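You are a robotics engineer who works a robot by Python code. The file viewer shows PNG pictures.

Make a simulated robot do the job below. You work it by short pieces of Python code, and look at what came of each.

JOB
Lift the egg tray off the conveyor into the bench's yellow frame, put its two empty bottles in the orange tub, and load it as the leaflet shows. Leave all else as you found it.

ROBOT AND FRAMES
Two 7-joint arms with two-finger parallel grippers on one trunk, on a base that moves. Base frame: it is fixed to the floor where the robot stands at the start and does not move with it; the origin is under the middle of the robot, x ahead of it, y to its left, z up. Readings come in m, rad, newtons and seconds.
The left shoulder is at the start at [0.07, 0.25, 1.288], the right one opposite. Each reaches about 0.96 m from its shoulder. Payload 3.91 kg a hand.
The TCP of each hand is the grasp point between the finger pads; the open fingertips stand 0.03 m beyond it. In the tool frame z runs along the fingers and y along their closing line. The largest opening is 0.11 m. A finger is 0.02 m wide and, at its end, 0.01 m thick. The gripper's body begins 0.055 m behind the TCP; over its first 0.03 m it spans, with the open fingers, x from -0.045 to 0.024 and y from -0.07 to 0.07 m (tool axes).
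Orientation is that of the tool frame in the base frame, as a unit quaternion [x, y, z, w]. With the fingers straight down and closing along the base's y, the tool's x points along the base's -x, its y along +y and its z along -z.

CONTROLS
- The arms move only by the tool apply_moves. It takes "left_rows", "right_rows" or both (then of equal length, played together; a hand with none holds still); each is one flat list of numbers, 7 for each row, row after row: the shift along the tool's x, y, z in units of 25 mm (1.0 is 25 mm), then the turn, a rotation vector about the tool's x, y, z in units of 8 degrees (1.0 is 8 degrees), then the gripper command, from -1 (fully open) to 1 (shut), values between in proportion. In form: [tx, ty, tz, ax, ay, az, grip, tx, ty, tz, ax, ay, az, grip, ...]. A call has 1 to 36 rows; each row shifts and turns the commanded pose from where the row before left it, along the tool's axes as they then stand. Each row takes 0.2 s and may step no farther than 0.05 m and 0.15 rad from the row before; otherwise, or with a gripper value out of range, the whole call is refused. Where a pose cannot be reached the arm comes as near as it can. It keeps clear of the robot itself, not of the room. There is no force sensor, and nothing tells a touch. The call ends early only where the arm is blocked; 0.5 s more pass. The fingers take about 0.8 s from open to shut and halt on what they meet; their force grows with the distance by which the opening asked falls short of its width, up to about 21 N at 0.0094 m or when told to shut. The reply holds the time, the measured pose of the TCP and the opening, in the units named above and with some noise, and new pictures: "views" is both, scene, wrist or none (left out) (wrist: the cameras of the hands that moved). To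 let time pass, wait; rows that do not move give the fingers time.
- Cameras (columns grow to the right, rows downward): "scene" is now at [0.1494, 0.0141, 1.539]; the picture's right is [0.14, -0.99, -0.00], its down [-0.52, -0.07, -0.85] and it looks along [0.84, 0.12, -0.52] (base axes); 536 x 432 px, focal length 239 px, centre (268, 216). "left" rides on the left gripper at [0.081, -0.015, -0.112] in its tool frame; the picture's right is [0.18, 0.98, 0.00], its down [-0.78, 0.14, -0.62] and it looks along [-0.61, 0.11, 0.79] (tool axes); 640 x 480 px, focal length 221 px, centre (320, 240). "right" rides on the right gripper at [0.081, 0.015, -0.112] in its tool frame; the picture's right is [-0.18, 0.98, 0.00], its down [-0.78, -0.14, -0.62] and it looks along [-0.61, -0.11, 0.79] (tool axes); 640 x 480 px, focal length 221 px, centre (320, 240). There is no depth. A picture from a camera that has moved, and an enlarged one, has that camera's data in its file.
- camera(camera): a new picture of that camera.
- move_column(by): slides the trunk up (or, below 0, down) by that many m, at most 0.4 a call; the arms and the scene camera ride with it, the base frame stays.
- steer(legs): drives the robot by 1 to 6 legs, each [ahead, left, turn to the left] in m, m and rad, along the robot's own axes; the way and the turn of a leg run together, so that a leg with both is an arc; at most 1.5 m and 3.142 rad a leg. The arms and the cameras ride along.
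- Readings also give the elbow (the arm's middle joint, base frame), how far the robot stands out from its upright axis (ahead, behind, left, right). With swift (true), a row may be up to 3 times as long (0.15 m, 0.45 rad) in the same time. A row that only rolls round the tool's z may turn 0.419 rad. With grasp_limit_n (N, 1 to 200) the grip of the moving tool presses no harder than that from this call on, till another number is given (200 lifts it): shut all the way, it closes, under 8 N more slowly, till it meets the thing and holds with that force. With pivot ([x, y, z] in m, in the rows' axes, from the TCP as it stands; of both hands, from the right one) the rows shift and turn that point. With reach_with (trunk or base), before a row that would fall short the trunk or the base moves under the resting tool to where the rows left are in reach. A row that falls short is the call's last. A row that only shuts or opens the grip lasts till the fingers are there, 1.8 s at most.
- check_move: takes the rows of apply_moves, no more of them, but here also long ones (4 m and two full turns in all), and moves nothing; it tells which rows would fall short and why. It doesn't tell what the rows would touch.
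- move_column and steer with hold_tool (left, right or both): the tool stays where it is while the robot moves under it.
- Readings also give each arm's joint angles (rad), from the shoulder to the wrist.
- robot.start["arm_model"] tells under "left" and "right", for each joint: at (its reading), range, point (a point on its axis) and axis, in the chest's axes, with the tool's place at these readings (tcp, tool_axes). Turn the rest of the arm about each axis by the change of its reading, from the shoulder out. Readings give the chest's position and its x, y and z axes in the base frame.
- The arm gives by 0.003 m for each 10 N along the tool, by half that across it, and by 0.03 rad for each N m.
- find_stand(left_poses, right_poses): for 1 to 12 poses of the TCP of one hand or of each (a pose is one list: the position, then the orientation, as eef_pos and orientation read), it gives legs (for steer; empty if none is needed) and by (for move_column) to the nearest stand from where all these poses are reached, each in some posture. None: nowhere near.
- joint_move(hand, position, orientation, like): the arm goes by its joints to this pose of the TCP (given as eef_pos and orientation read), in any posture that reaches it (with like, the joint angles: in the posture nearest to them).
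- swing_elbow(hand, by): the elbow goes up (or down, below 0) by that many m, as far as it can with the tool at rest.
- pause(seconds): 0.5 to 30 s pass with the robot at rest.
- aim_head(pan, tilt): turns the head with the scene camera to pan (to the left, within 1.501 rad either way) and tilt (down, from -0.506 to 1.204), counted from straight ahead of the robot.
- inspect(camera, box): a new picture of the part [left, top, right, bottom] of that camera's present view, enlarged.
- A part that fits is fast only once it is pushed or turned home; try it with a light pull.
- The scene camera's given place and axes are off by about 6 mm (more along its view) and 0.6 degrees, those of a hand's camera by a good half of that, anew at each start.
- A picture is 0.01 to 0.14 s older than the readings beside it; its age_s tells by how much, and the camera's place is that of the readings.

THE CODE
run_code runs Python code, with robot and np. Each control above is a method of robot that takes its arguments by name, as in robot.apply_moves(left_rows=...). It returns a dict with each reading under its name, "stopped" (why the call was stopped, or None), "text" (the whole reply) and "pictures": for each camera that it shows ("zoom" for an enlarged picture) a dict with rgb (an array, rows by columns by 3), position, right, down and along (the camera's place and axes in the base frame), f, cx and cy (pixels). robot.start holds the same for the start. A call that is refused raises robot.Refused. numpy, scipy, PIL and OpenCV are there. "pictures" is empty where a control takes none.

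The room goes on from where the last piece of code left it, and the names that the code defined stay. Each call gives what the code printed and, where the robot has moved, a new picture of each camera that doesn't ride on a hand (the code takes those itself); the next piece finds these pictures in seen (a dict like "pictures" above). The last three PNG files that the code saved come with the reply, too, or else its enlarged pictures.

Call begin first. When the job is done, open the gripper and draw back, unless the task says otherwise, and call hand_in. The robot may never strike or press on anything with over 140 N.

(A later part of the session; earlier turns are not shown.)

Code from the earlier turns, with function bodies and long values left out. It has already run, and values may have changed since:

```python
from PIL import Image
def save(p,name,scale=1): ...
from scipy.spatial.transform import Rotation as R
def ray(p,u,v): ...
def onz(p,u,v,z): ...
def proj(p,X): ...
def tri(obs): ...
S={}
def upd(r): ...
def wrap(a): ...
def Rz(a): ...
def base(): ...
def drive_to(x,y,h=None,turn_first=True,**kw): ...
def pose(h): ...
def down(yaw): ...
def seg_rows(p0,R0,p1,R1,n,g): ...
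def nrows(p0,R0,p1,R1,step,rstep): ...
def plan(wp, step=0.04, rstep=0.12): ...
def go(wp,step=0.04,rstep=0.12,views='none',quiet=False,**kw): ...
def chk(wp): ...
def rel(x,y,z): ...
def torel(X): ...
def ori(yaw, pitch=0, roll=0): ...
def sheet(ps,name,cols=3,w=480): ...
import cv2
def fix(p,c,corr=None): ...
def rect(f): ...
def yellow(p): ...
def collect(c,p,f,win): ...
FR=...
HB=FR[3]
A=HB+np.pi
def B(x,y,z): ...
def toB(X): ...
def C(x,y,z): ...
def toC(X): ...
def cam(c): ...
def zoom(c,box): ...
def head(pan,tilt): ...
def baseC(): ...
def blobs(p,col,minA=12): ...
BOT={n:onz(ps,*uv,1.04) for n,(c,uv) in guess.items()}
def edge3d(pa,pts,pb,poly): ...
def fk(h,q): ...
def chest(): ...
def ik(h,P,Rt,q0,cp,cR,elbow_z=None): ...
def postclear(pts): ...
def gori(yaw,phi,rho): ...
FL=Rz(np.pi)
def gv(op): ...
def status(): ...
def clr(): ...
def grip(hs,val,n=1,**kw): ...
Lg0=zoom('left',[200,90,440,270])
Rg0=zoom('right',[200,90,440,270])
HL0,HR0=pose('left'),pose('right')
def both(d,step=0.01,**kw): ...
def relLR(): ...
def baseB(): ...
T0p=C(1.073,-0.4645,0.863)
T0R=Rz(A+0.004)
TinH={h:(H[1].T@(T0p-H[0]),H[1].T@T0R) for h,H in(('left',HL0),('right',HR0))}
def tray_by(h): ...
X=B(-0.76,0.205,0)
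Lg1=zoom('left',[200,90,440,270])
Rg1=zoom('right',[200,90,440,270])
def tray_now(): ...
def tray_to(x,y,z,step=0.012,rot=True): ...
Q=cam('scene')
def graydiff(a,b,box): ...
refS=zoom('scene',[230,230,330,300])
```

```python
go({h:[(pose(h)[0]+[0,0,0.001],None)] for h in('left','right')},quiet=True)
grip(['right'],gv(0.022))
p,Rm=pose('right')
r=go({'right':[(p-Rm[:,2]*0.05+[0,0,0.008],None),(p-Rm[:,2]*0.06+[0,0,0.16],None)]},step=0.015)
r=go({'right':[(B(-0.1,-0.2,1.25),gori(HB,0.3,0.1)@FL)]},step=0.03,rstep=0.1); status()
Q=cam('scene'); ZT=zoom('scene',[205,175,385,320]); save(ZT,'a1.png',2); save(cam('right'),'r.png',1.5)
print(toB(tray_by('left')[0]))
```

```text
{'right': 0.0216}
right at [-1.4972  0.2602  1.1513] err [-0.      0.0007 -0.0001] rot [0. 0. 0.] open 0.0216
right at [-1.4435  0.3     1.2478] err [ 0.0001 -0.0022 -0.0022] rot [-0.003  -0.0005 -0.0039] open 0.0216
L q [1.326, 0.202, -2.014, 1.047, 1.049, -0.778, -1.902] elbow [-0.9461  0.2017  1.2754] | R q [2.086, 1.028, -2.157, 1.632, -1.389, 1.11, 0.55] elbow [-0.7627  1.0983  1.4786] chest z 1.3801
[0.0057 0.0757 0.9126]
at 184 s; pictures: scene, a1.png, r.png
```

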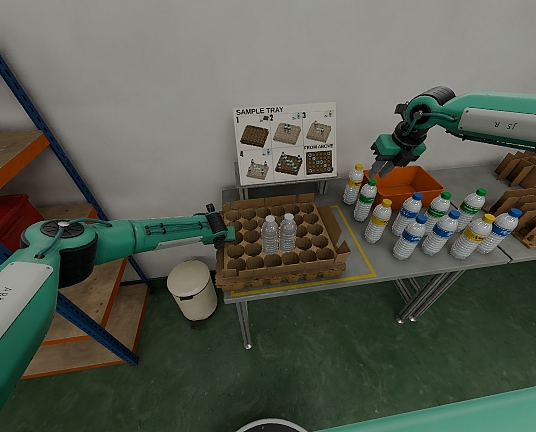

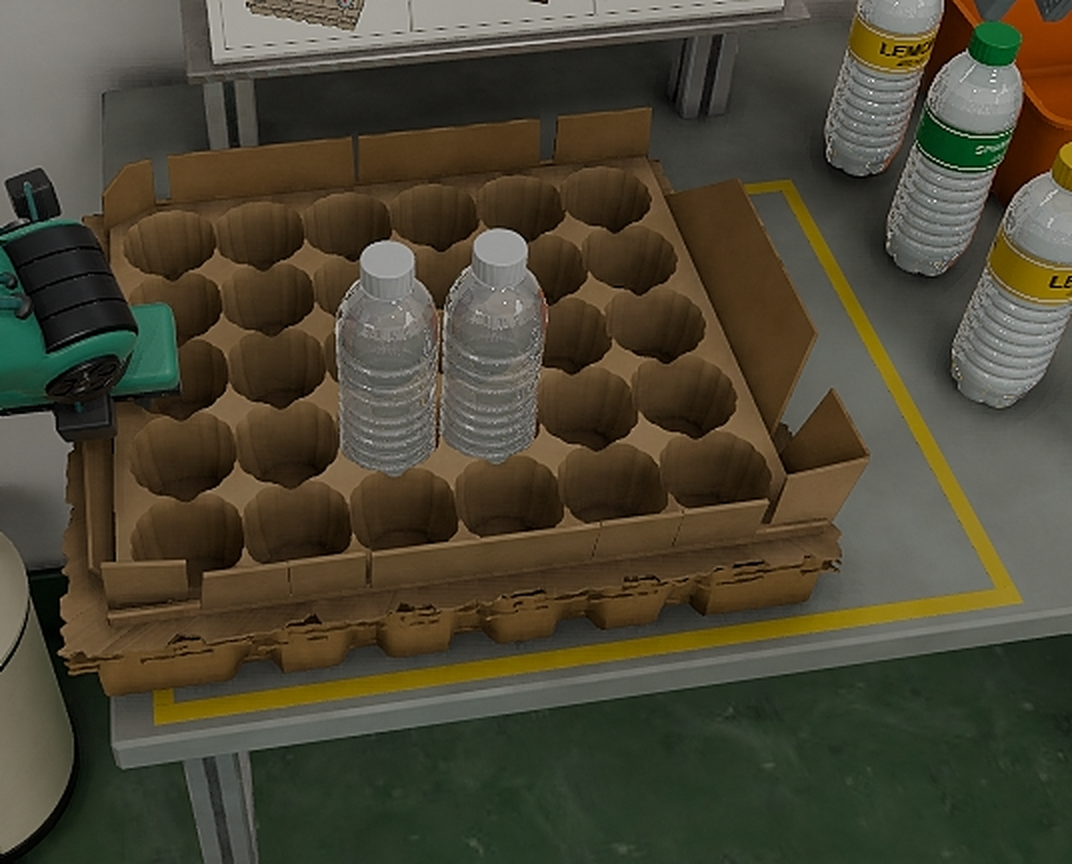

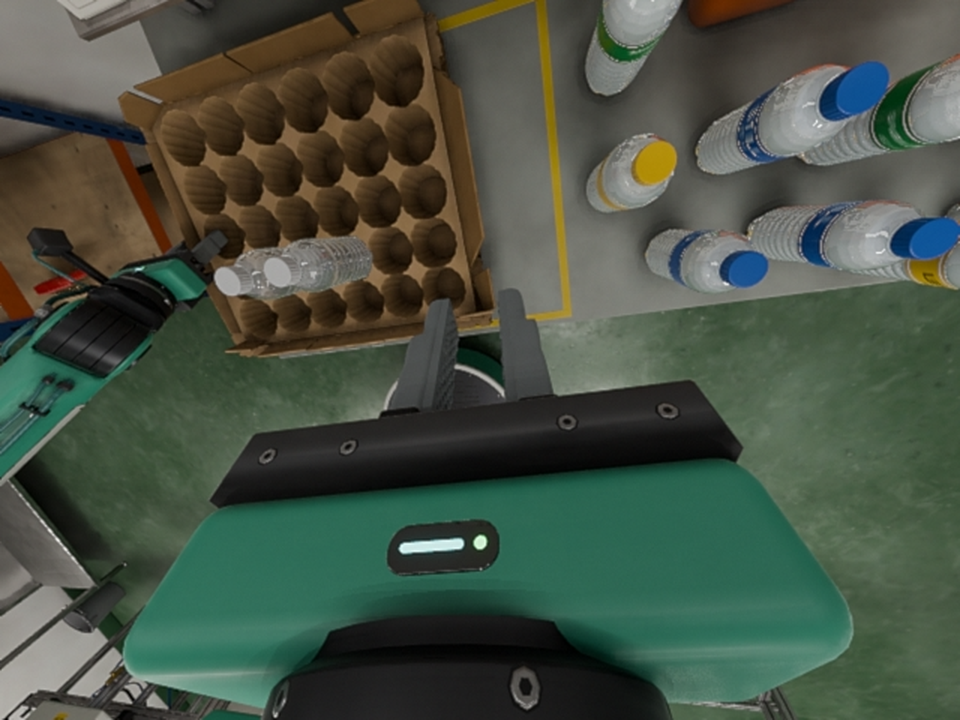

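```python
p,Rm=pose('left'); c=toB(tray_by('left')[0])
r=go({'left':[(p+Rz(HB)@np.array([0.005-c[0],0.002-c[1],0.0015]),None)]},step=0.007); status()
print(toB(tray_by('left')[0]))
ZT=zoom('scene',[215,175,395,320]); save(ZT,'a1.png',2); WRt=cam('right'); save(zoom('right',[60,0,420,270]),'r.png',2)
```

```text
left at [-1.3474 -0.1134  0.9167] err [-0.0007 -0.0026 -0.0023] rot [-0.0005 -0.0021  0.0044] open 0.0416
L q [1.293, 0.051, -1.976, 0.913, 1.063, -0.829, -1.909] elbow [-0.9472  0.263   1.2619] | R q [2.086, 1.03, -2.157, 1.63, -1.389, 1.108, 0.55] elbow [-0.7627  1.0983  1.4786] chest z 1.3801
[0.0077 0.0041 0.9115]
at 187 s; pictures: scene, a1.png, r.png
```

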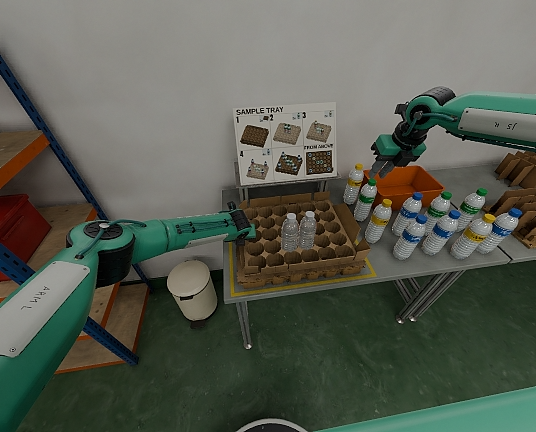

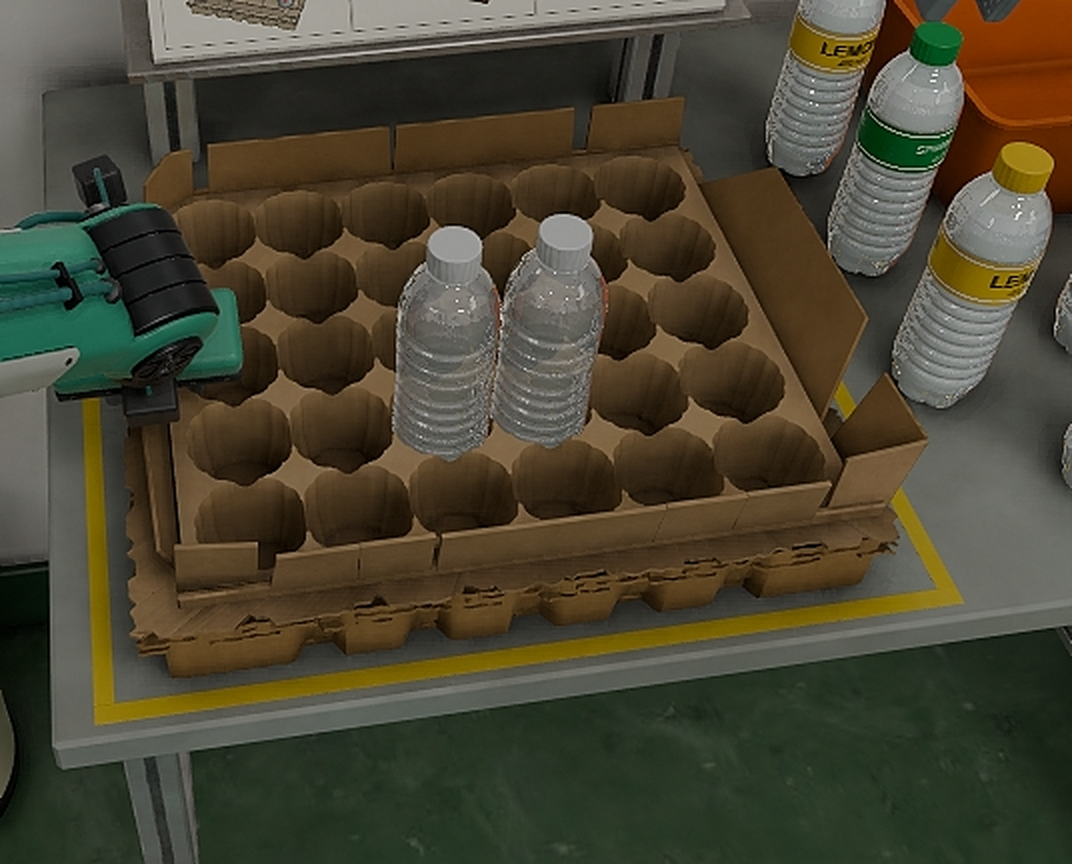

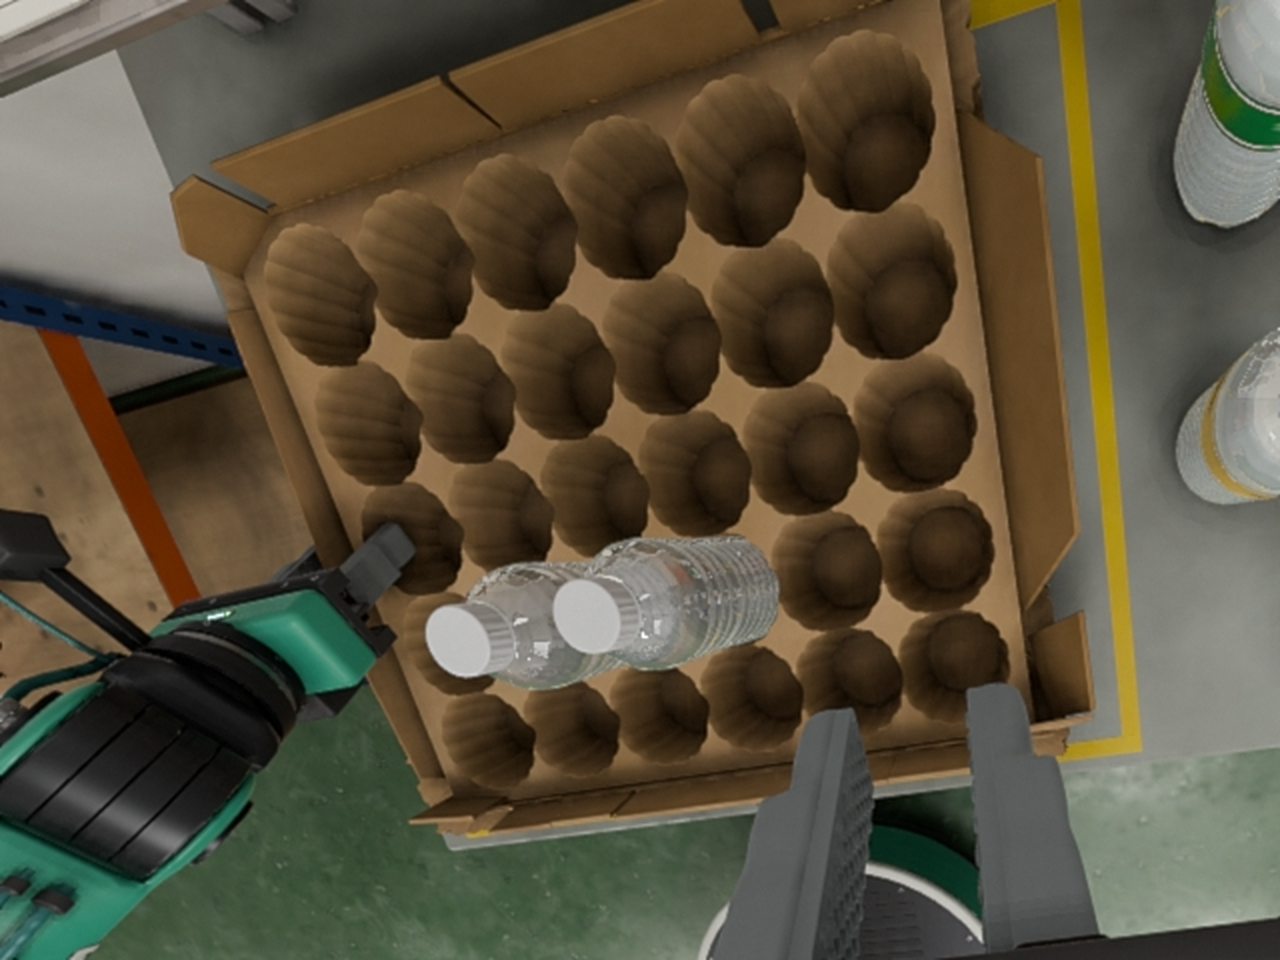

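```python
def ortho(p,z,xr=(-0.23,0.23),yr=(-0.29,0.29),res=0.0005):
    xs=np.arange(xr[1],xr[0],-res); ys=np.arange(yr[1],yr[0],-res)
    Xg,Yg=np.meshgrid(xs,ys,indexing='ij'); P=np.stack([Xg,Yg,np.full_like(Xg,z)],-1).reshape(-1,3)@Rz(HB).T+[FR[0],FR[1],0]
    uv=(proj(p,P)-0.5).reshape(*Xg.shape,2).astype(np.float32)
    im=cv2.remap(p['rgb'],uv[...,0],uv[...,1],cv2.INTER_CUBIC)
    return im,(lambda x,y:((yr[1]-y)/res,(xr[1]-x)/res))
def cupxy(row,col,T):  # row 1 = far, col 1 = left
    v=Rz(T[2])[:2,:2]@np.array([(3-row)*T[3],(3.5-col)*T[4]]); return np.array(T[:2])+v
TR=[0.0065,0.004,0.0,0.063,0.064]
def overlay(p,z,name,T=None,gain=1.6):
    T=TR if T is None else T
    im,f=ortho(p,z); im=np.clip(im.astype(float)*gain,0,255).astype(np.uint8); I=lambda a:tuple(int(round(k*8)) for k in a)
    w,d=FR[4]/2-0.006,FR[5]/2-0.006
    cv2.rectangle(im,I(f(d,w)),I(f(-d,-w)),(255,0,255),1,cv2.LINE_AA,3)
    for r_ in range(1,6):
        for c_ in range(1,7): cv2.circle(im,I(f(*cupxy(r_,c_,T))),int(0.031/0.0005*8),(0,255,255),1,cv2.LINE_AA,3)
    Image.fromarray(im).save(name)
ZRt=zoom('right',[60,0,420,270])
overlay(ZT,0.913,'o1.png'); overlay(ZRt,0.913,'o2.png')
```

```text
at 187 s; pictures: o1.png, o2.png
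```

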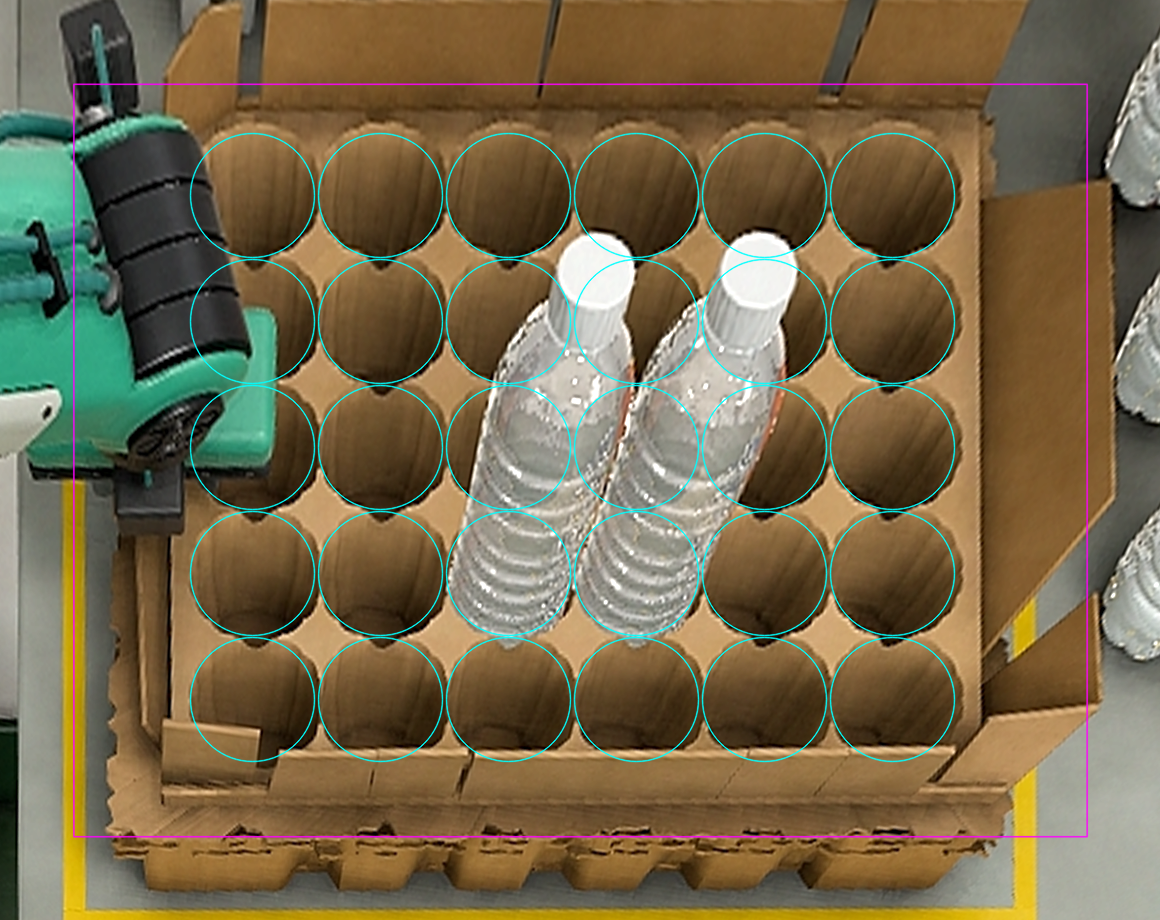

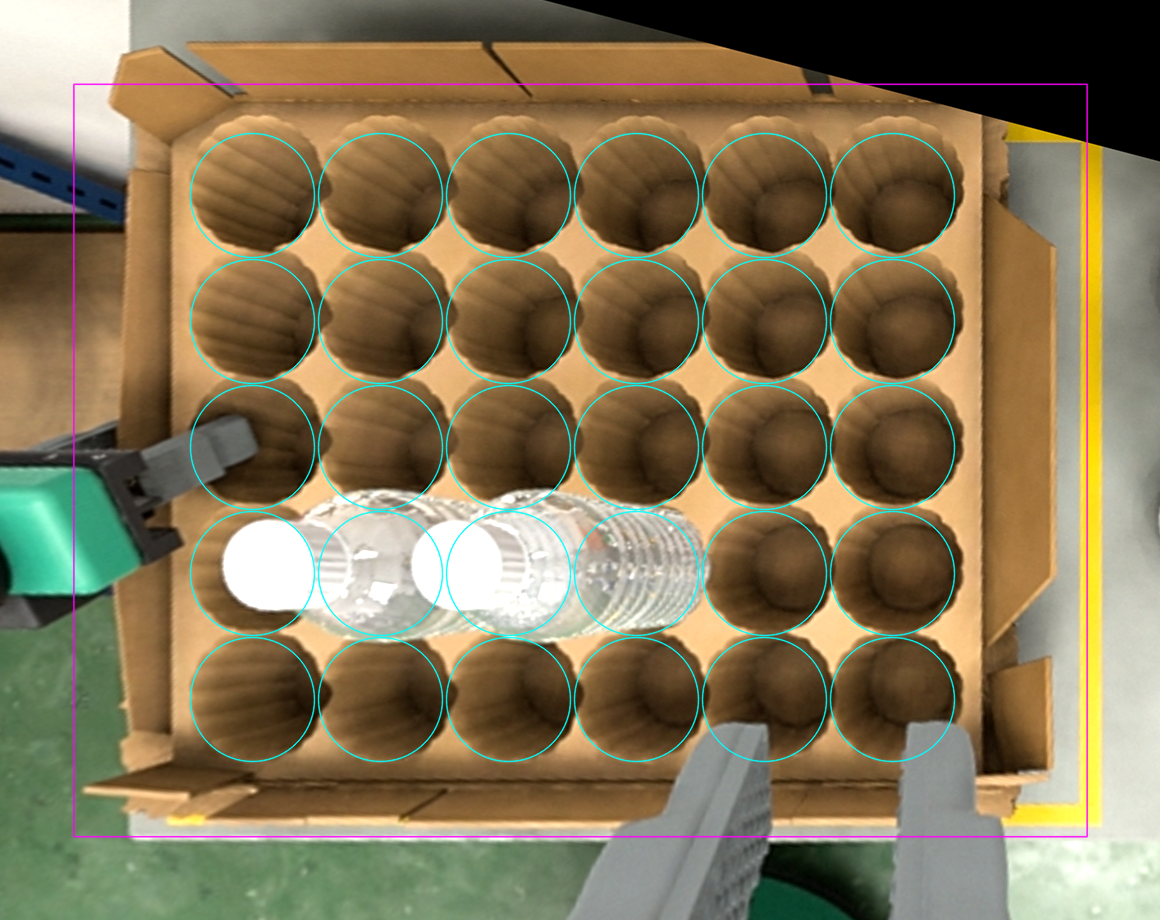

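```python
p,Rm=pose('left')
r=go({'left':[(p+Rz(HB)@np.array([-0.003,0,0.001]),None)]},step=0.003)
grip(['left'],gv(0.066))
p,Rm=pose('left')
r=go({'left':[(p-Rm[:,2]*0.02+[0,0,0.025],None),(p-Rm[:,2]*0.04+[0,0,0.12],None)]},step=0.015)
r=go({'left':[(B(-0.05,0.2,1.25),gori(HB,0.25,0)@FL,-1)],'right':[(B(-0.05,-0.2,1.27),gori(HB,0.25,0)@FL,-1)]},step=0.035); status()
upd(robot.pause(seconds=0.5))
TV=[zoom('scene',[215,175,395,320]),cam('left'),cam('right')]
TR=[0.007,0.003,0.0,0.064,0.064]
for i,p in enumerate(TV): overlay(p,0.913,f'o{i}.png')
```

```text
left at [-1.3462 -0.1124  0.9177] err [-0.0015 -0.0004  0.    ] rot [-0.0014 -0.0003  0.0024] open 0.0416
{'left': 0.0657}
left at [-1.3258 -0.1024  1.0665] err [0.0013 0.0007 0.0003] rot [-0.0023  0.0014  0.0004] open 0.0657
left at [-1.3083 -0.074   1.2527] err [-0.0007  0.0033  0.0027] rot [-0.0056 -0.0042 -0.0022] open 0.1099
right at [-1.4871  0.2816  1.272 ] err [0.0011 0.002  0.002 ] rot [ 0.0004 -0.0004  0.0033] open 0.11
L q [1.778, 0.185, -1.733, 1.274, 1.576, -1.398, -2.056] elbow [-0.9493  0.2077  1.4531] | R q [2.072, 0.88, -2.136, 1.431, -1.354, 1.227, 0.468] elbow [-0.8042  1.0614  1.4936] chest z 1.3766
at 194 s; pictures: scene, o0.png, o1.png, o2.png
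```

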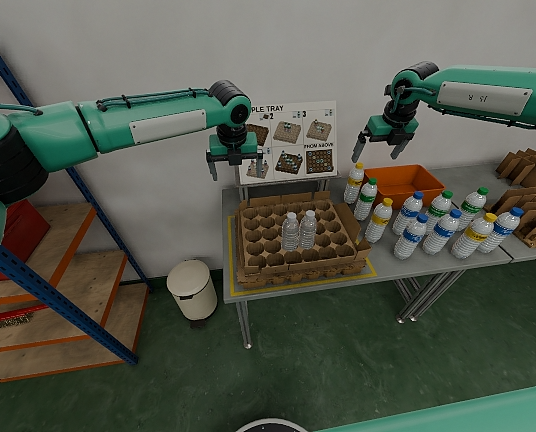

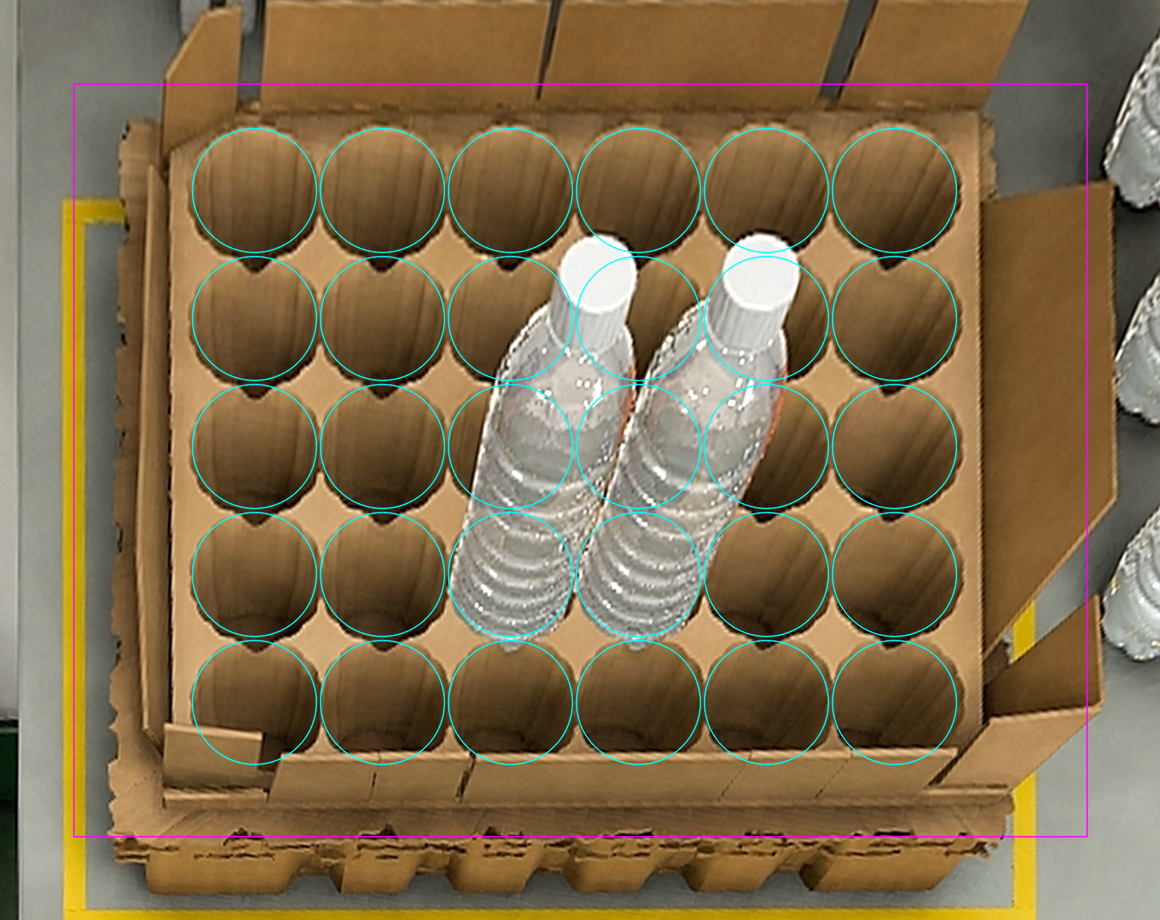

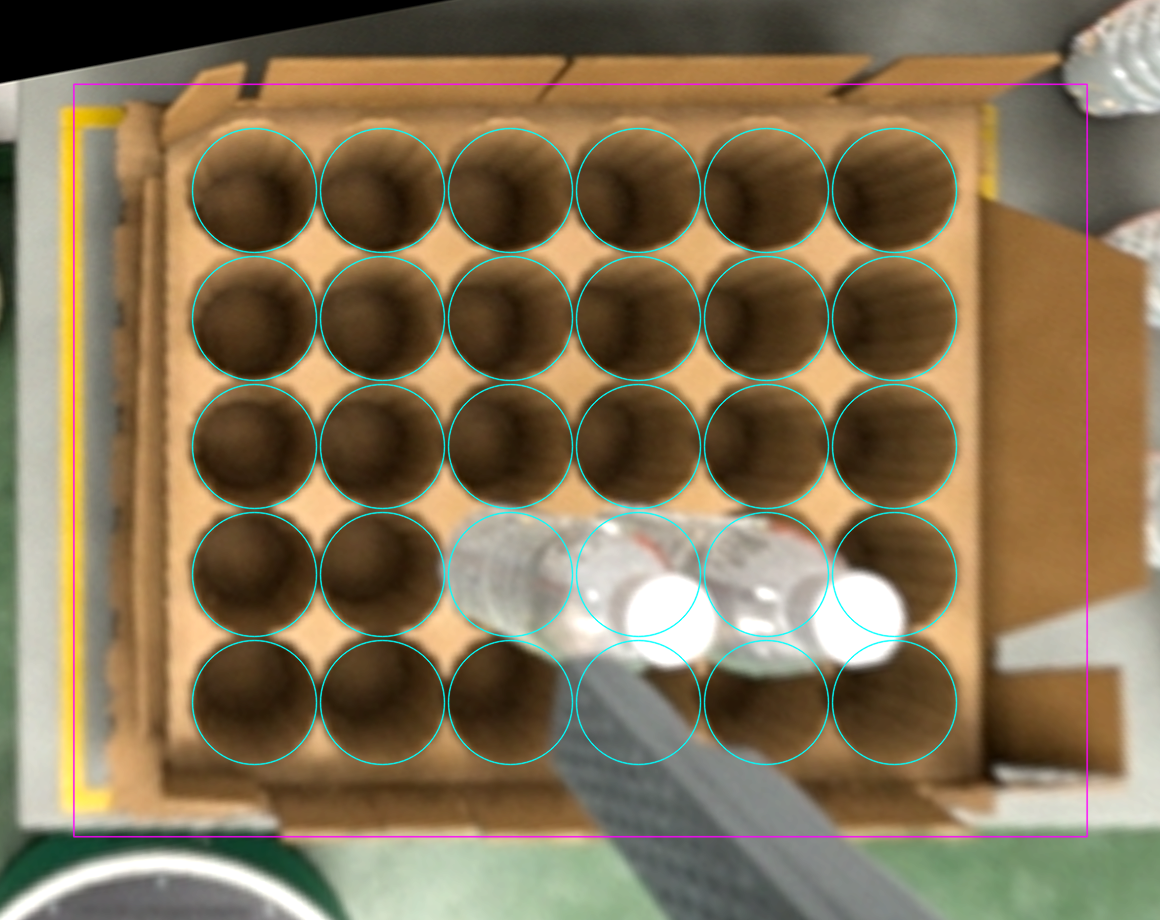

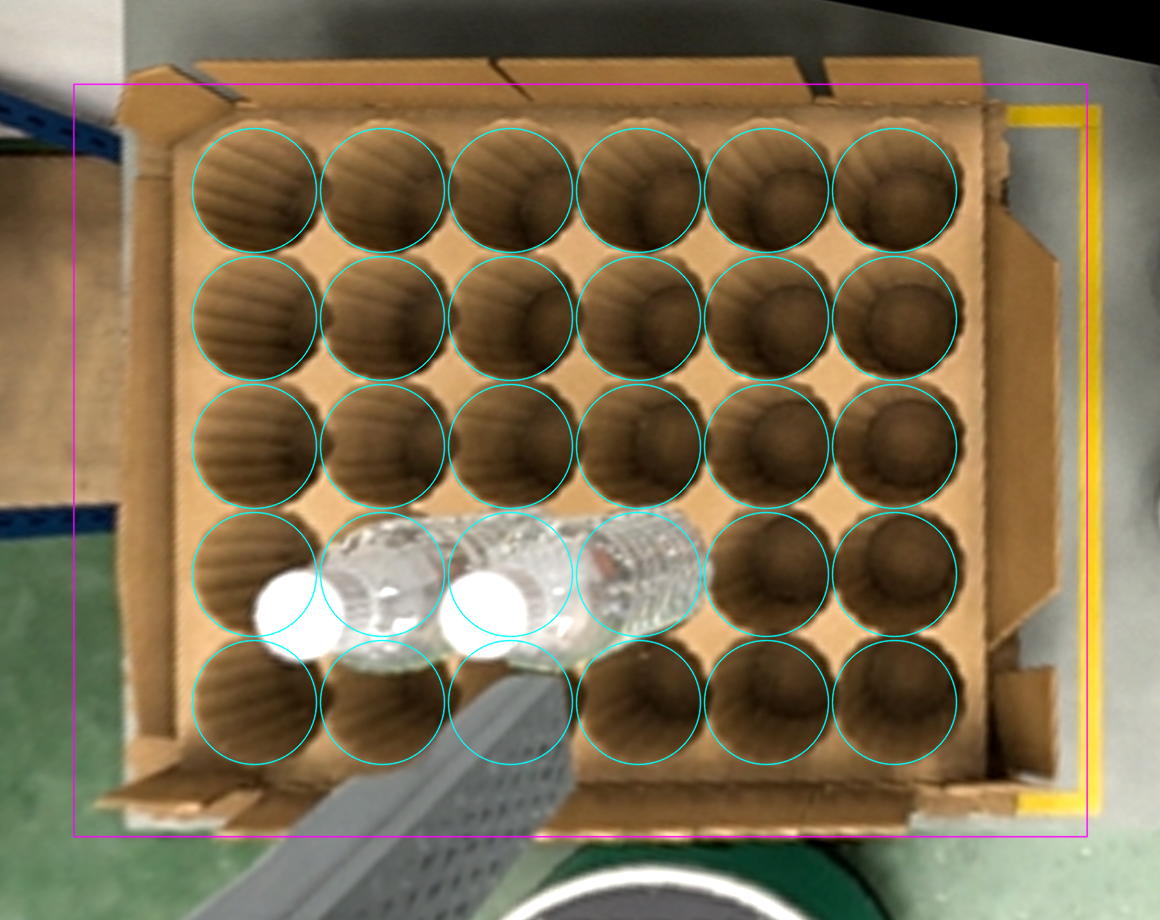

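```python
TR=[0.008,0.003,0.0,0.064,0.064]
hb=base()[2]
r=go({'left':[(rel(0.42,0.36,1.25),gori(hb,0.0,0)@FL)],'right':[(rel(0.5,-0.36,1.27),gori(hb,0.1,0)@FL)]},step=0.04); status()
upd(robot.move_column(by=0.07))
X=B(-0.58,-0.17,0); drive_to(X[0],X[1],HB); print(baseB())
Q=head(-0.3,0.8); save(Q,'a0.png',2)
r=go({'right':[(B(0.0,-0.53,1.32),gori(HB,0.3,0)@FL)]},step=0.04); status()
upd(robot.pause(seconds=0.5)); WRu=cam('right'); save(WRu,'r.png',2)
```

```text
left at [-0.8829 -0.2761  1.2488] err [ 0.0008 -0.0011 -0.0012] rot [ 0.0058  0.0014 -0.0055] open 0.1099
right at [-1.2838  0.3304  1.2696] err [-0.0005  0.0012 -0.0004] rot [ 0.0035 -0.0004 -0.0027] open 0.11
L q [1.89, 1.361, -1.728, 2.25, 1.723, -1.644, -2.253] elbow [-0.658  -0.1228  1.4094] | R q [2.222, 1.183, -2.107, 2.059, -1.407, 1.461, 0.812] elbow [-0.7034  1.128   1.4696] chest z 1.3775
base [-0.996   0.4848 -2.688 ]
[-0.5818 -0.1608 -0.015 ]
right at [-1.6838  0.5513  1.3197] err [-0.0019 -0.0002 -0.0003] rot [-0.0032  0.0028  0.0015] open 0.11
L q [1.937, 1.36, -1.77, 2.25, 1.733, -1.642, -2.253] elbow [-0.8448  0.2486  1.4783] | R q [2.135, 1.084, -2.122, 1.918, -1.562, 1.223, 0.784] elbow [-0.9051  1.4837  1.5431] chest z 1.4449
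at 205 s; pictures: scene, a0.png, r.png
```

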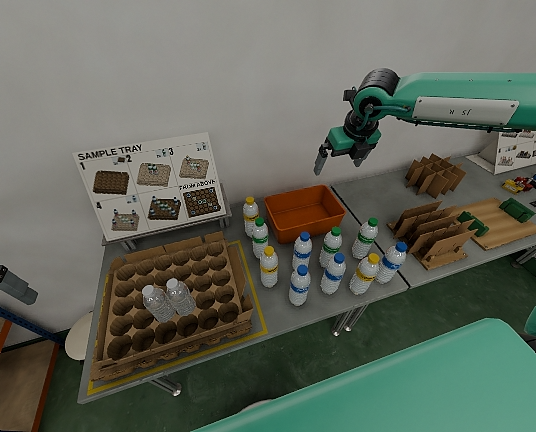

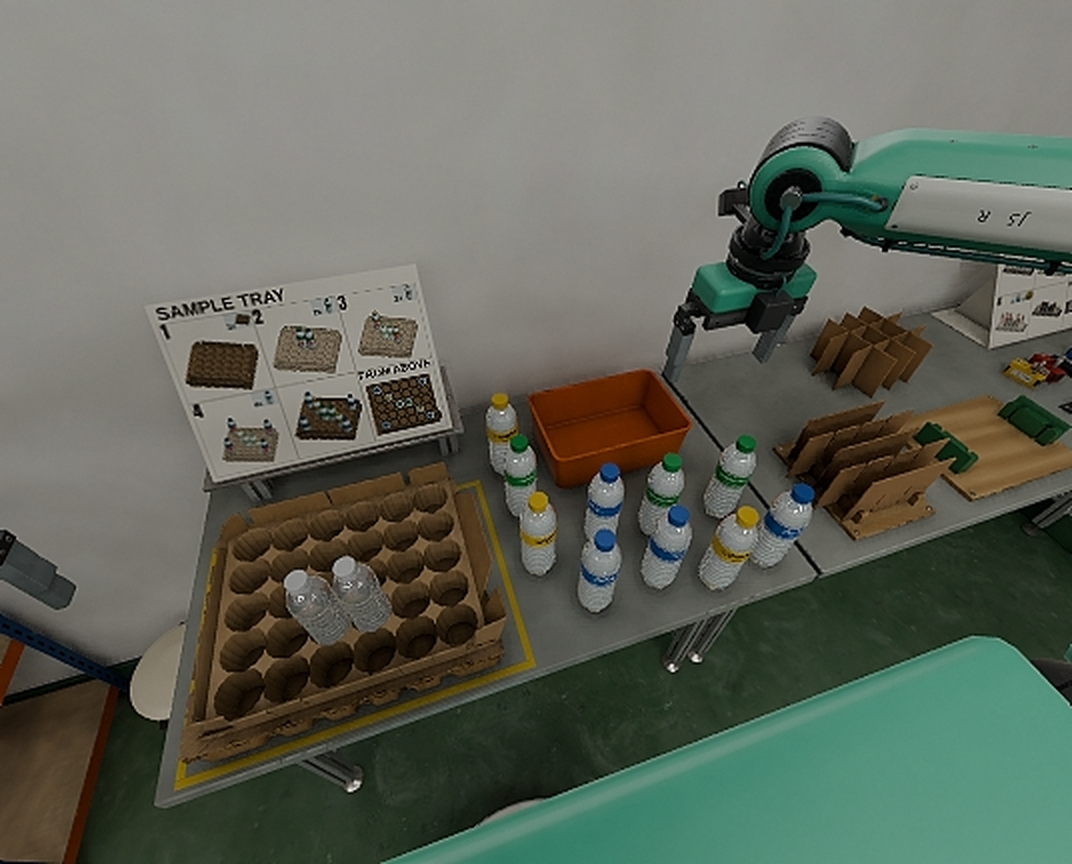

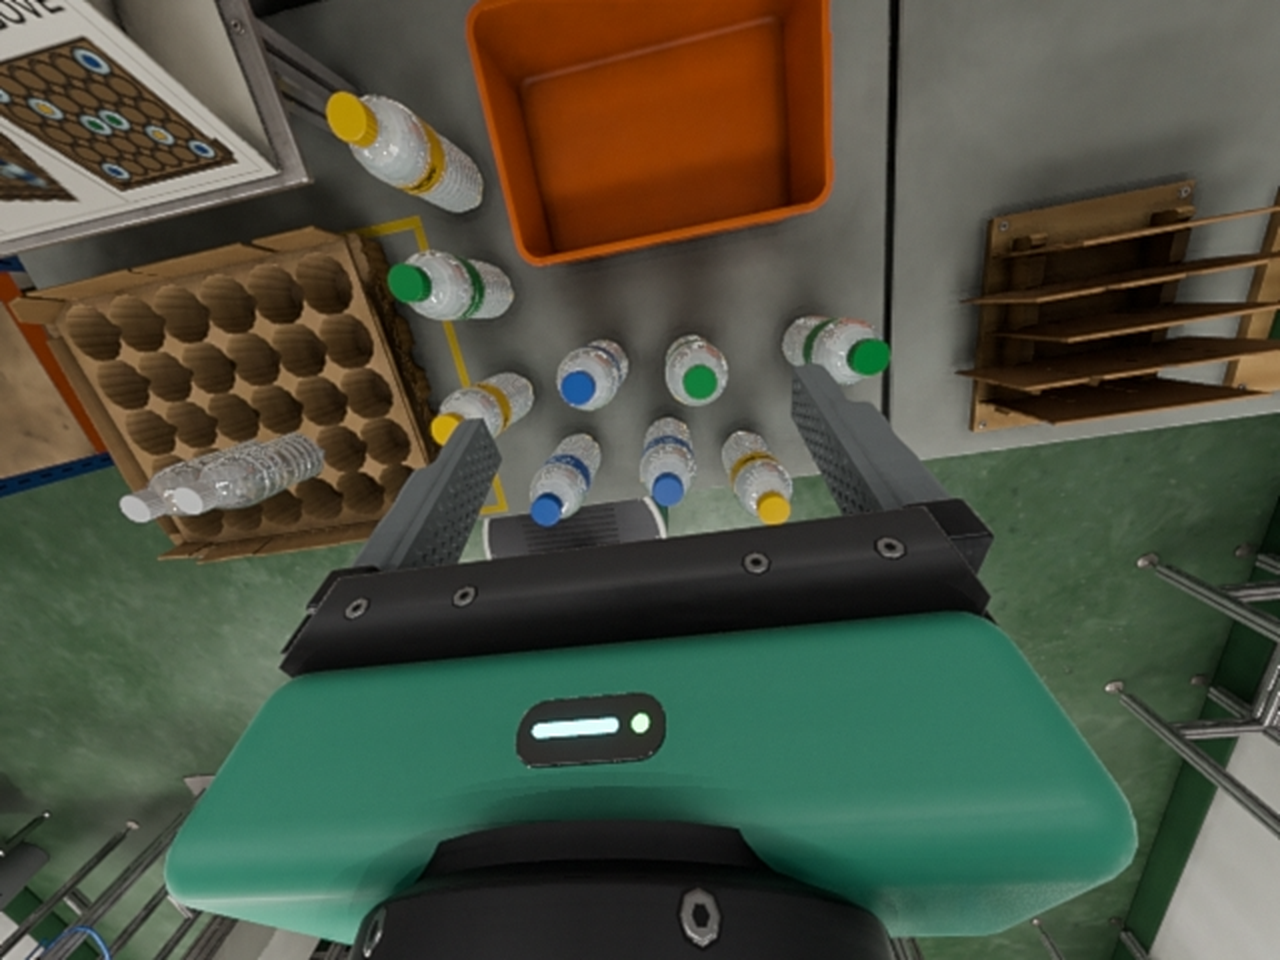

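```python
ZB=zoom('scene',[235,175,415,320]); save(ZB,'z0.png',2)
ZE=zoom('scene',[125,265,205,330]); save(ZE,'z1.png',2)
for n,a,b in [('FL',(552,462),(537,266)),('FR',(690,424),(829,203)),('BL',(529,396),(470,14))]:
    X,e=tri([(Q,a[0]/2,a[1]/2),(WRu,b[0]/2,b[1]/2)]); print(n,toB(X),e)
print('floor',[toB(onz(WRu,u/2,v/2,0.853)) for u,v in[(524,82),(778,20),(785,205),(553,250)]])
```

```text
FL [ 0.1163 -0.4101  0.9437] [0.0101, 0.0101]
FR [ 0.1112 -0.7029  0.9691] [0.0038, 0.0038]
BL [ 0.3097 -0.4136  0.9575] [0.0004, 0.0004]
floor [array([ 0.2998, -0.427 ,  0.853 ]), array([ 0.2978, -0.6983,  0.853 ]), array([ 0.1323, -0.6961,  0.853 ]), array([ 0.1351, -0.4192,  0.853 ])]
at 205 s; pictures: z0.png, z1.png
```

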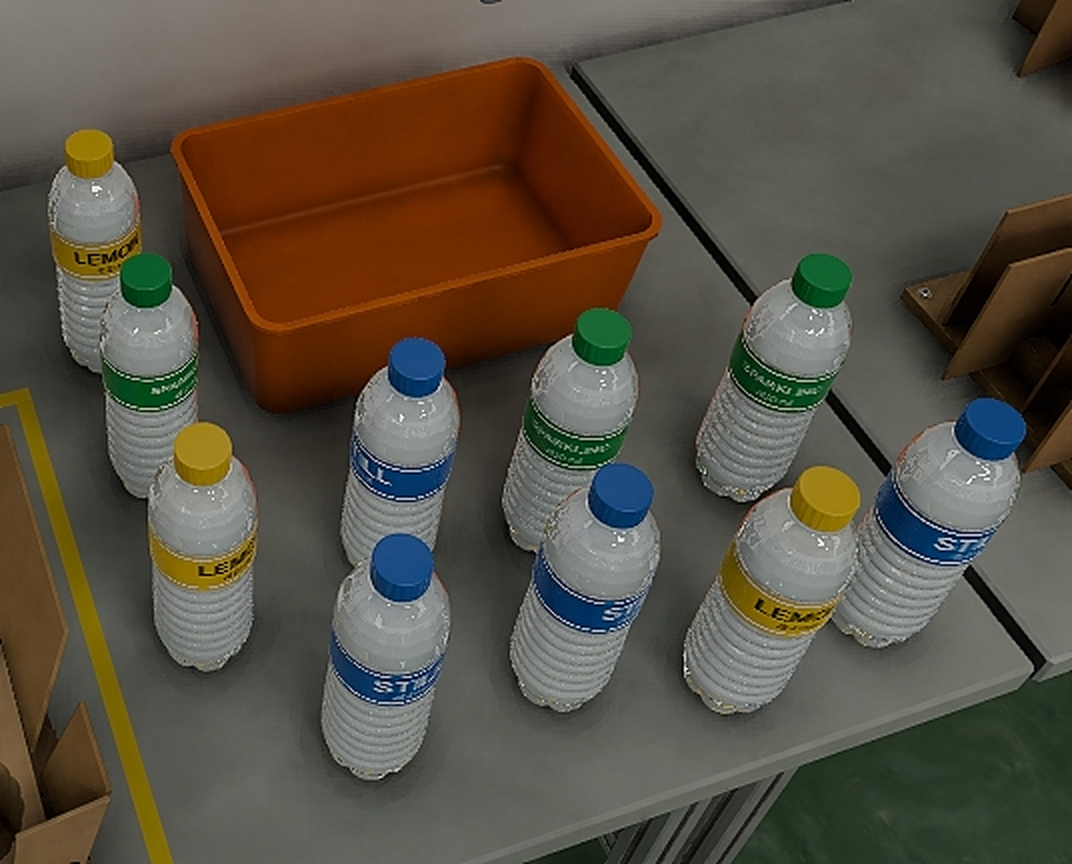

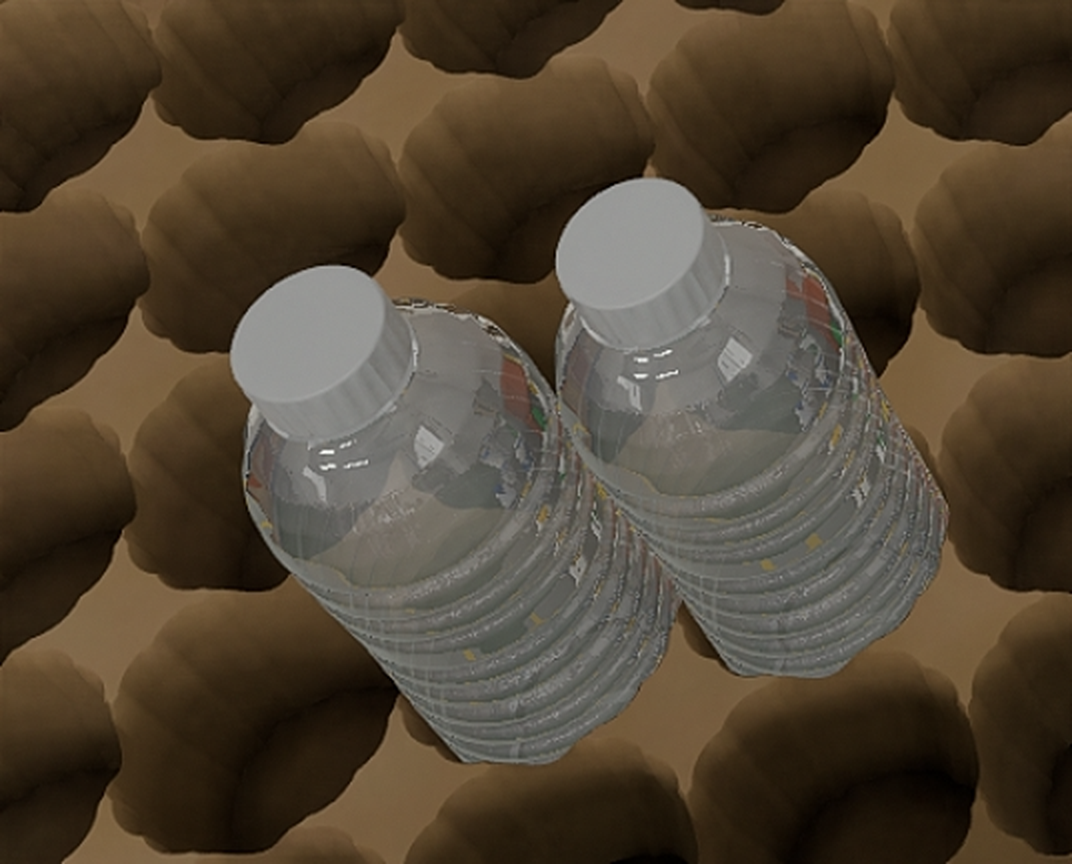

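```python
def fromortho(p,u,v,z=0.913):
    X=B(0.23-v*0.0005,0.29-u*0.0005,z); return (p,*proj(p,X))
E1,e=tri([(ZE,307/2,334/2),fromortho(TV[0],598,272),fromortho(TV[1],670,619),fromortho(TV[2],300,616)]); print(toB(E1),e)
E2,e=tri([(ZE,629/2,243/2),fromortho(TV[0],760,271),fromortho(TV[1],858,618),fromortho(TV[2],484,615)]); print(toB(E2),e)
# cap radius and height
print('cap dia',np.linalg.norm(onz(ZE,232/2,358/2,E1[2])-onz(ZE,383/2,308/2,E1[2])))
for dz in(0.016,0.018,0.02): print(dz,proj(ZE,E1+[0,0,-dz]+Rz(HB)@np.array([-0.015,0,0]))*2)
RV=gori(HB,0,0)@FL
r=go({'right':[(E2+[0,0,0.2],RV,gv(0.055)),(E2+[0,0,0.07],RV)]},step=0.04); status()
upd(robot.pause(seconds=0.5)); W=zoom('right',[200,120,440,300]); save(W,'r.png',1.5); print(proj(W,E2)*1.5,proj(W,E1)*1.5)
```

```text
[-0.0555  0.0337  1.0589] [0.0004, 0.001, 0.0008, 0.0006]
[-0.0551 -0.0307  1.059 ] [0.0004, 0.0006, 0.0005, 0.0008]
cap dia 0.029582047604025392
0.016 [335.74   432.9098]
0.018 [339.2531 437.1523]
0.02 [342.7508 441.3761]
right at [-1.405   0.1295  1.1271] err [ 0.0022 -0.0014 -0.0019] rot [ 0.0054  0.0033 -0.0024] open 0.0549
L q [1.939, 1.358, -1.768, 2.253, 1.735, -1.644, -2.248] elbow [-0.8464  0.2518  1.4775] | R q [1.679, -0.103, -2.037, 1.433, -1.386, 1.121, 1.456] elbow [-1.1303  1.0812  1.4789] chest z 1.4443
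[471.1427 254.6806] [191.2499 305.6621]
at 210 s; pictures: scene, r.png
```

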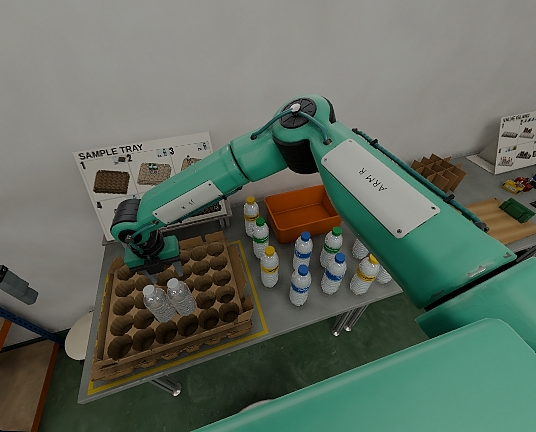

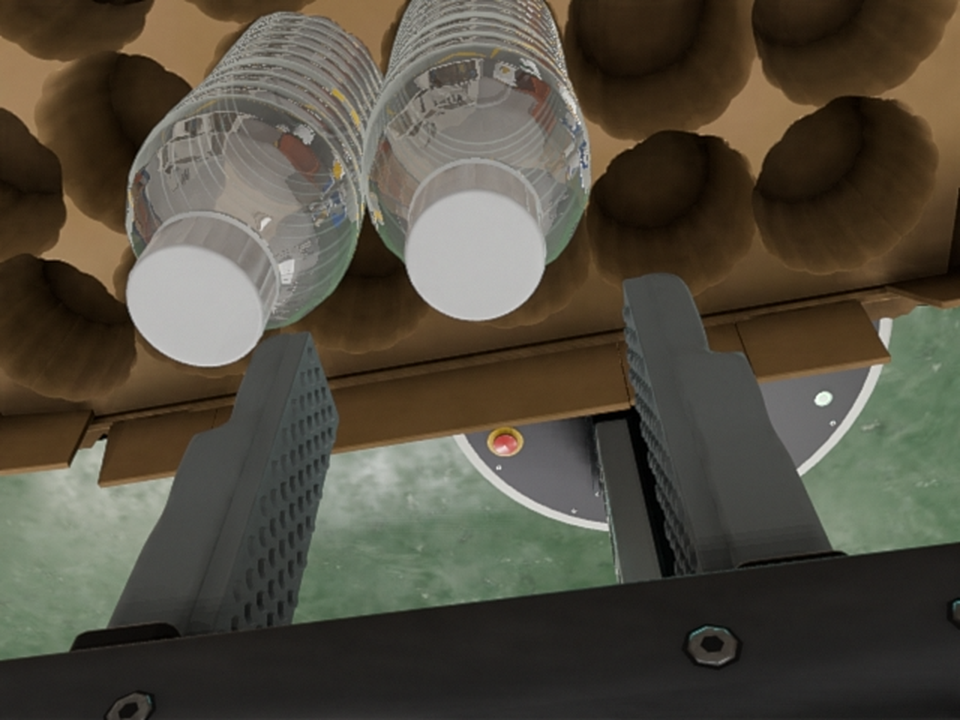

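```python
def precise(p,Rm,h='right',step=0.02,tol=0.0012,n=2,g=None):
    r=go({h:[(p,Rm,g)]},step=step,quiet=True)
    for i in range(n):
        q,Rq=pose(h)
        if r['stopped'] or (np.linalg.norm(q-p)<tol and R.from_matrix(Rq@Rm.T).magnitude()<0.005): break
        if np.linalg.norm(q-p)>0.008: print('far off'); break
        r=go({h:[(p,Rm)]},quiet=True)
    q,Rq=pose(h); print('  at',toB(q),'err mm',(Rz(-HB)@(q-p)*1000).round(1),'rot',R.from_matrix(Rq@Rm.T).as_rotvec().round(3)); return r
def upz(z,step=0.03,h='right'):
    p,Rm=pose(h); return go({h:[(np.r_[p[:2],z],None)]},step=step,quiet=True)
precise(E2+[0,0,0.04],RV,g=gv(0.05)); precise(E2+[0,0,0.011],RV,step=0.012)
grip(['right'],gv(0.034)); grip(['right'],1.0)
a=zoom('right',[200,120,440,300])
upz(1.14,0.015); b=zoom('right',[200,120,440,300]); upz(1.31); status()
sheet([a,b],'s.png',2,640); print(S['right_opening'])
```

```text
at [-0.0542 -0.0298  1.0994] err mm [0.9 0.9 0.4] rot [-0.002 -0.    -0.004]
  at [-0.0557 -0.0294  1.0703] err mm [-0.6  1.3  0.3] rot [ 0.004  0.001 -0.002]
{'right': 0.034}
{'right': 0.0307}
L q [1.923, 1.358, -1.756, 2.253, 1.731, -1.644, -2.248] elbow [-0.8464  0.2518  1.4775] | R q [1.925, -0.031, -1.845, 1.48, -1.185, 1.335, 1.407] elbow [-1.1122  1.1085  1.5837] chest z 1.4457
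0.0307
at 219 s; pictures: scene, s.png
```

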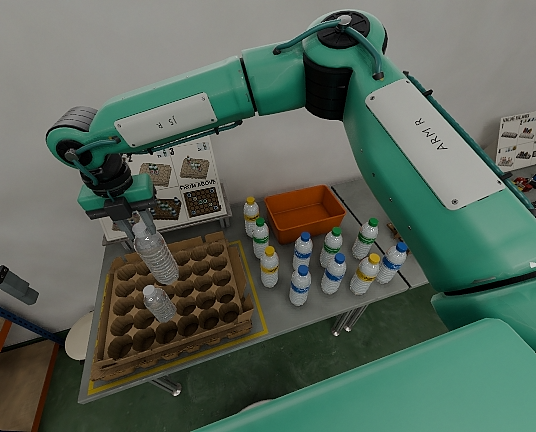

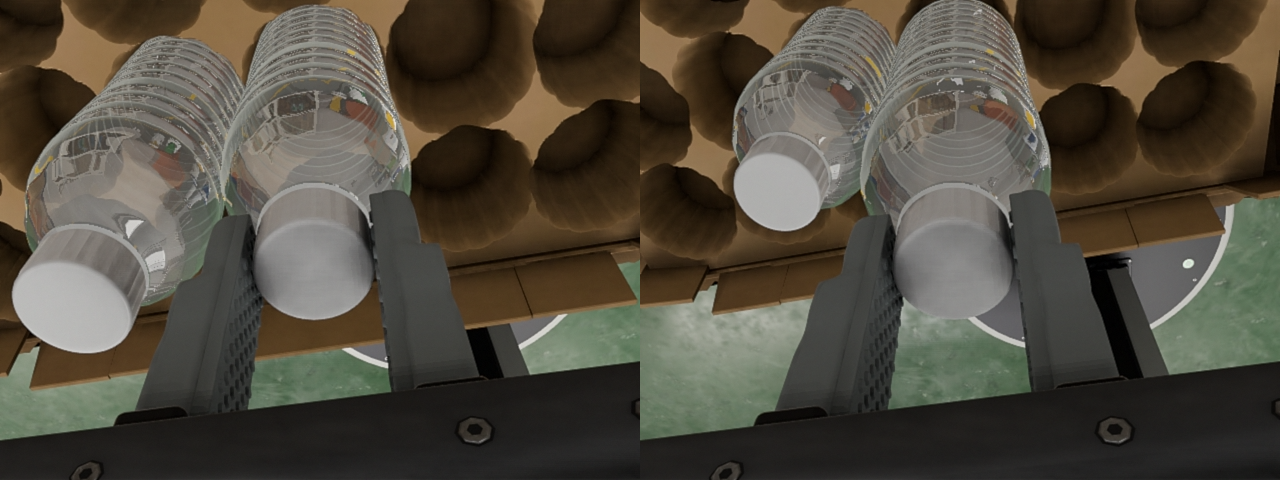

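```python
capsZB=dict(y2=(89,145),g1=(146,270),y1=(203,442),b2=(417,356),b1=(402,554),g2=(604,327),b3=(622,484),g3=(823,271),y3=(826,487),b4=(993,417))
capsW=dict(y2=(345,116),g1=(405,283),b2=(577,388),b1=(545,510),g2=(700,383),b3=(668,490),g3=(870,357),y3=(774,509))
CAP={}
for n,a in capsZB.items():
    if n in capsW:
        X,e=tri([(ZB,a[0]/2,a[1]/2),(WRu,capsW[n][0]/2,capsW[n][1]/2)]); print(n,toB(X),e,toB(BOT[n])); CAP[n]=X
zt=np.mean([X[2] for X in CAP.values()]); print(zt)
for n,a in capsZB.items():
    if n not in CAP: CAP[n]=onz(ZB,a[0]/2,a[1]/2,zt); print(n,toB(CAP[n]),toB(BOT[n]))
X=B(-0.52,-0.17,0); drive_to(X[0],X[1],None); print(baseB())
r=go({'right':[(B(0.05,-0.3,1.31),RV),(B(0.205,-0.62,1.31),RV)]},step=0.035); status()
precise(B(0.205,-0.62,1.09),RV,step=0.025); status()
save(zoom('right',[170,20,470,245]),'r.png',1.5); save(zoom('scene',[235,165,415,310]),'z0.png',2)
```

```text
y2 [ 0.2197 -0.3281  1.0536] [0.0007, 0.0007] [ 0.2187 -0.3283  1.0442]
g1 [ 0.1024 -0.3321  1.0544] [0.0002, 0.0002] [ 0.1044 -0.334   1.0426]
b2 [-0.007  -0.4573  1.0544] [0.0002, 0.0002] [-0.01   -0.4571  1.0467]
b1 [-0.1203 -0.3988  1.0541] [0.0005, 0.0005] [-0.1217 -0.4005  1.0446]
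g2 [-0.0205 -0.5662  1.0544] [0.0005, 0.0005] [-0.0208 -0.5706  1.0429]
b3 [-0.1172 -0.5234  1.0535] [0.0005, 0.0005] [-0.1194 -0.5259  1.0455]
g3 [-0.022  -0.7095  1.054 ] [0.0004, 0.0004] [-0.0232 -0.7163  1.0427]
y3 [-0.1516 -0.6217  1.054 ] [0.0005, 0.0005] [-0.1551 -0.6252  1.0441]
1.0540429913059737
y1 [-0.0255 -0.3261  1.054 ] [-0.0275 -0.3257  1.0464]
b4 [-0.1412 -0.7333  1.054 ] [-0.1429 -0.7362  1.0438]
base [-1.0551  0.468  -2.689 ]
[-0.5215 -0.1725 -0.016 ]
right at [-1.9047  0.5371  1.3093] err [ 0.0007 -0.0021 -0.0007] rot [-0.0019 -0.0005  0.002 ] open 0.0307
L q [1.922, 1.363, -1.756, 2.253, 1.728, -1.642, -2.253] elbow [-0.9061  0.2605  1.4778] | R q [1.85, 0.752, -1.97, 1.056, -1.292, 1.492, 0.234] elbow [-1.0882  1.407   1.5257] chest z 1.4457
  at [ 0.205  -0.6183  1.0885] err mm [ 0.   1.7 -1.5] rot [-0.002 -0.    -0.004]
L q [1.929, 1.361, -1.751, 2.251, 1.738, -1.651, -2.251] elbow [-0.9086  0.2586  1.4729] | R q [1.529, 0.693, -2.011, 0.955, -1.314, 1.171, 0.208] elbow [-1.112   1.3906  1.4174] chest z 1.4421
at 230 s; pictures: scene, r.png, z0.png
```

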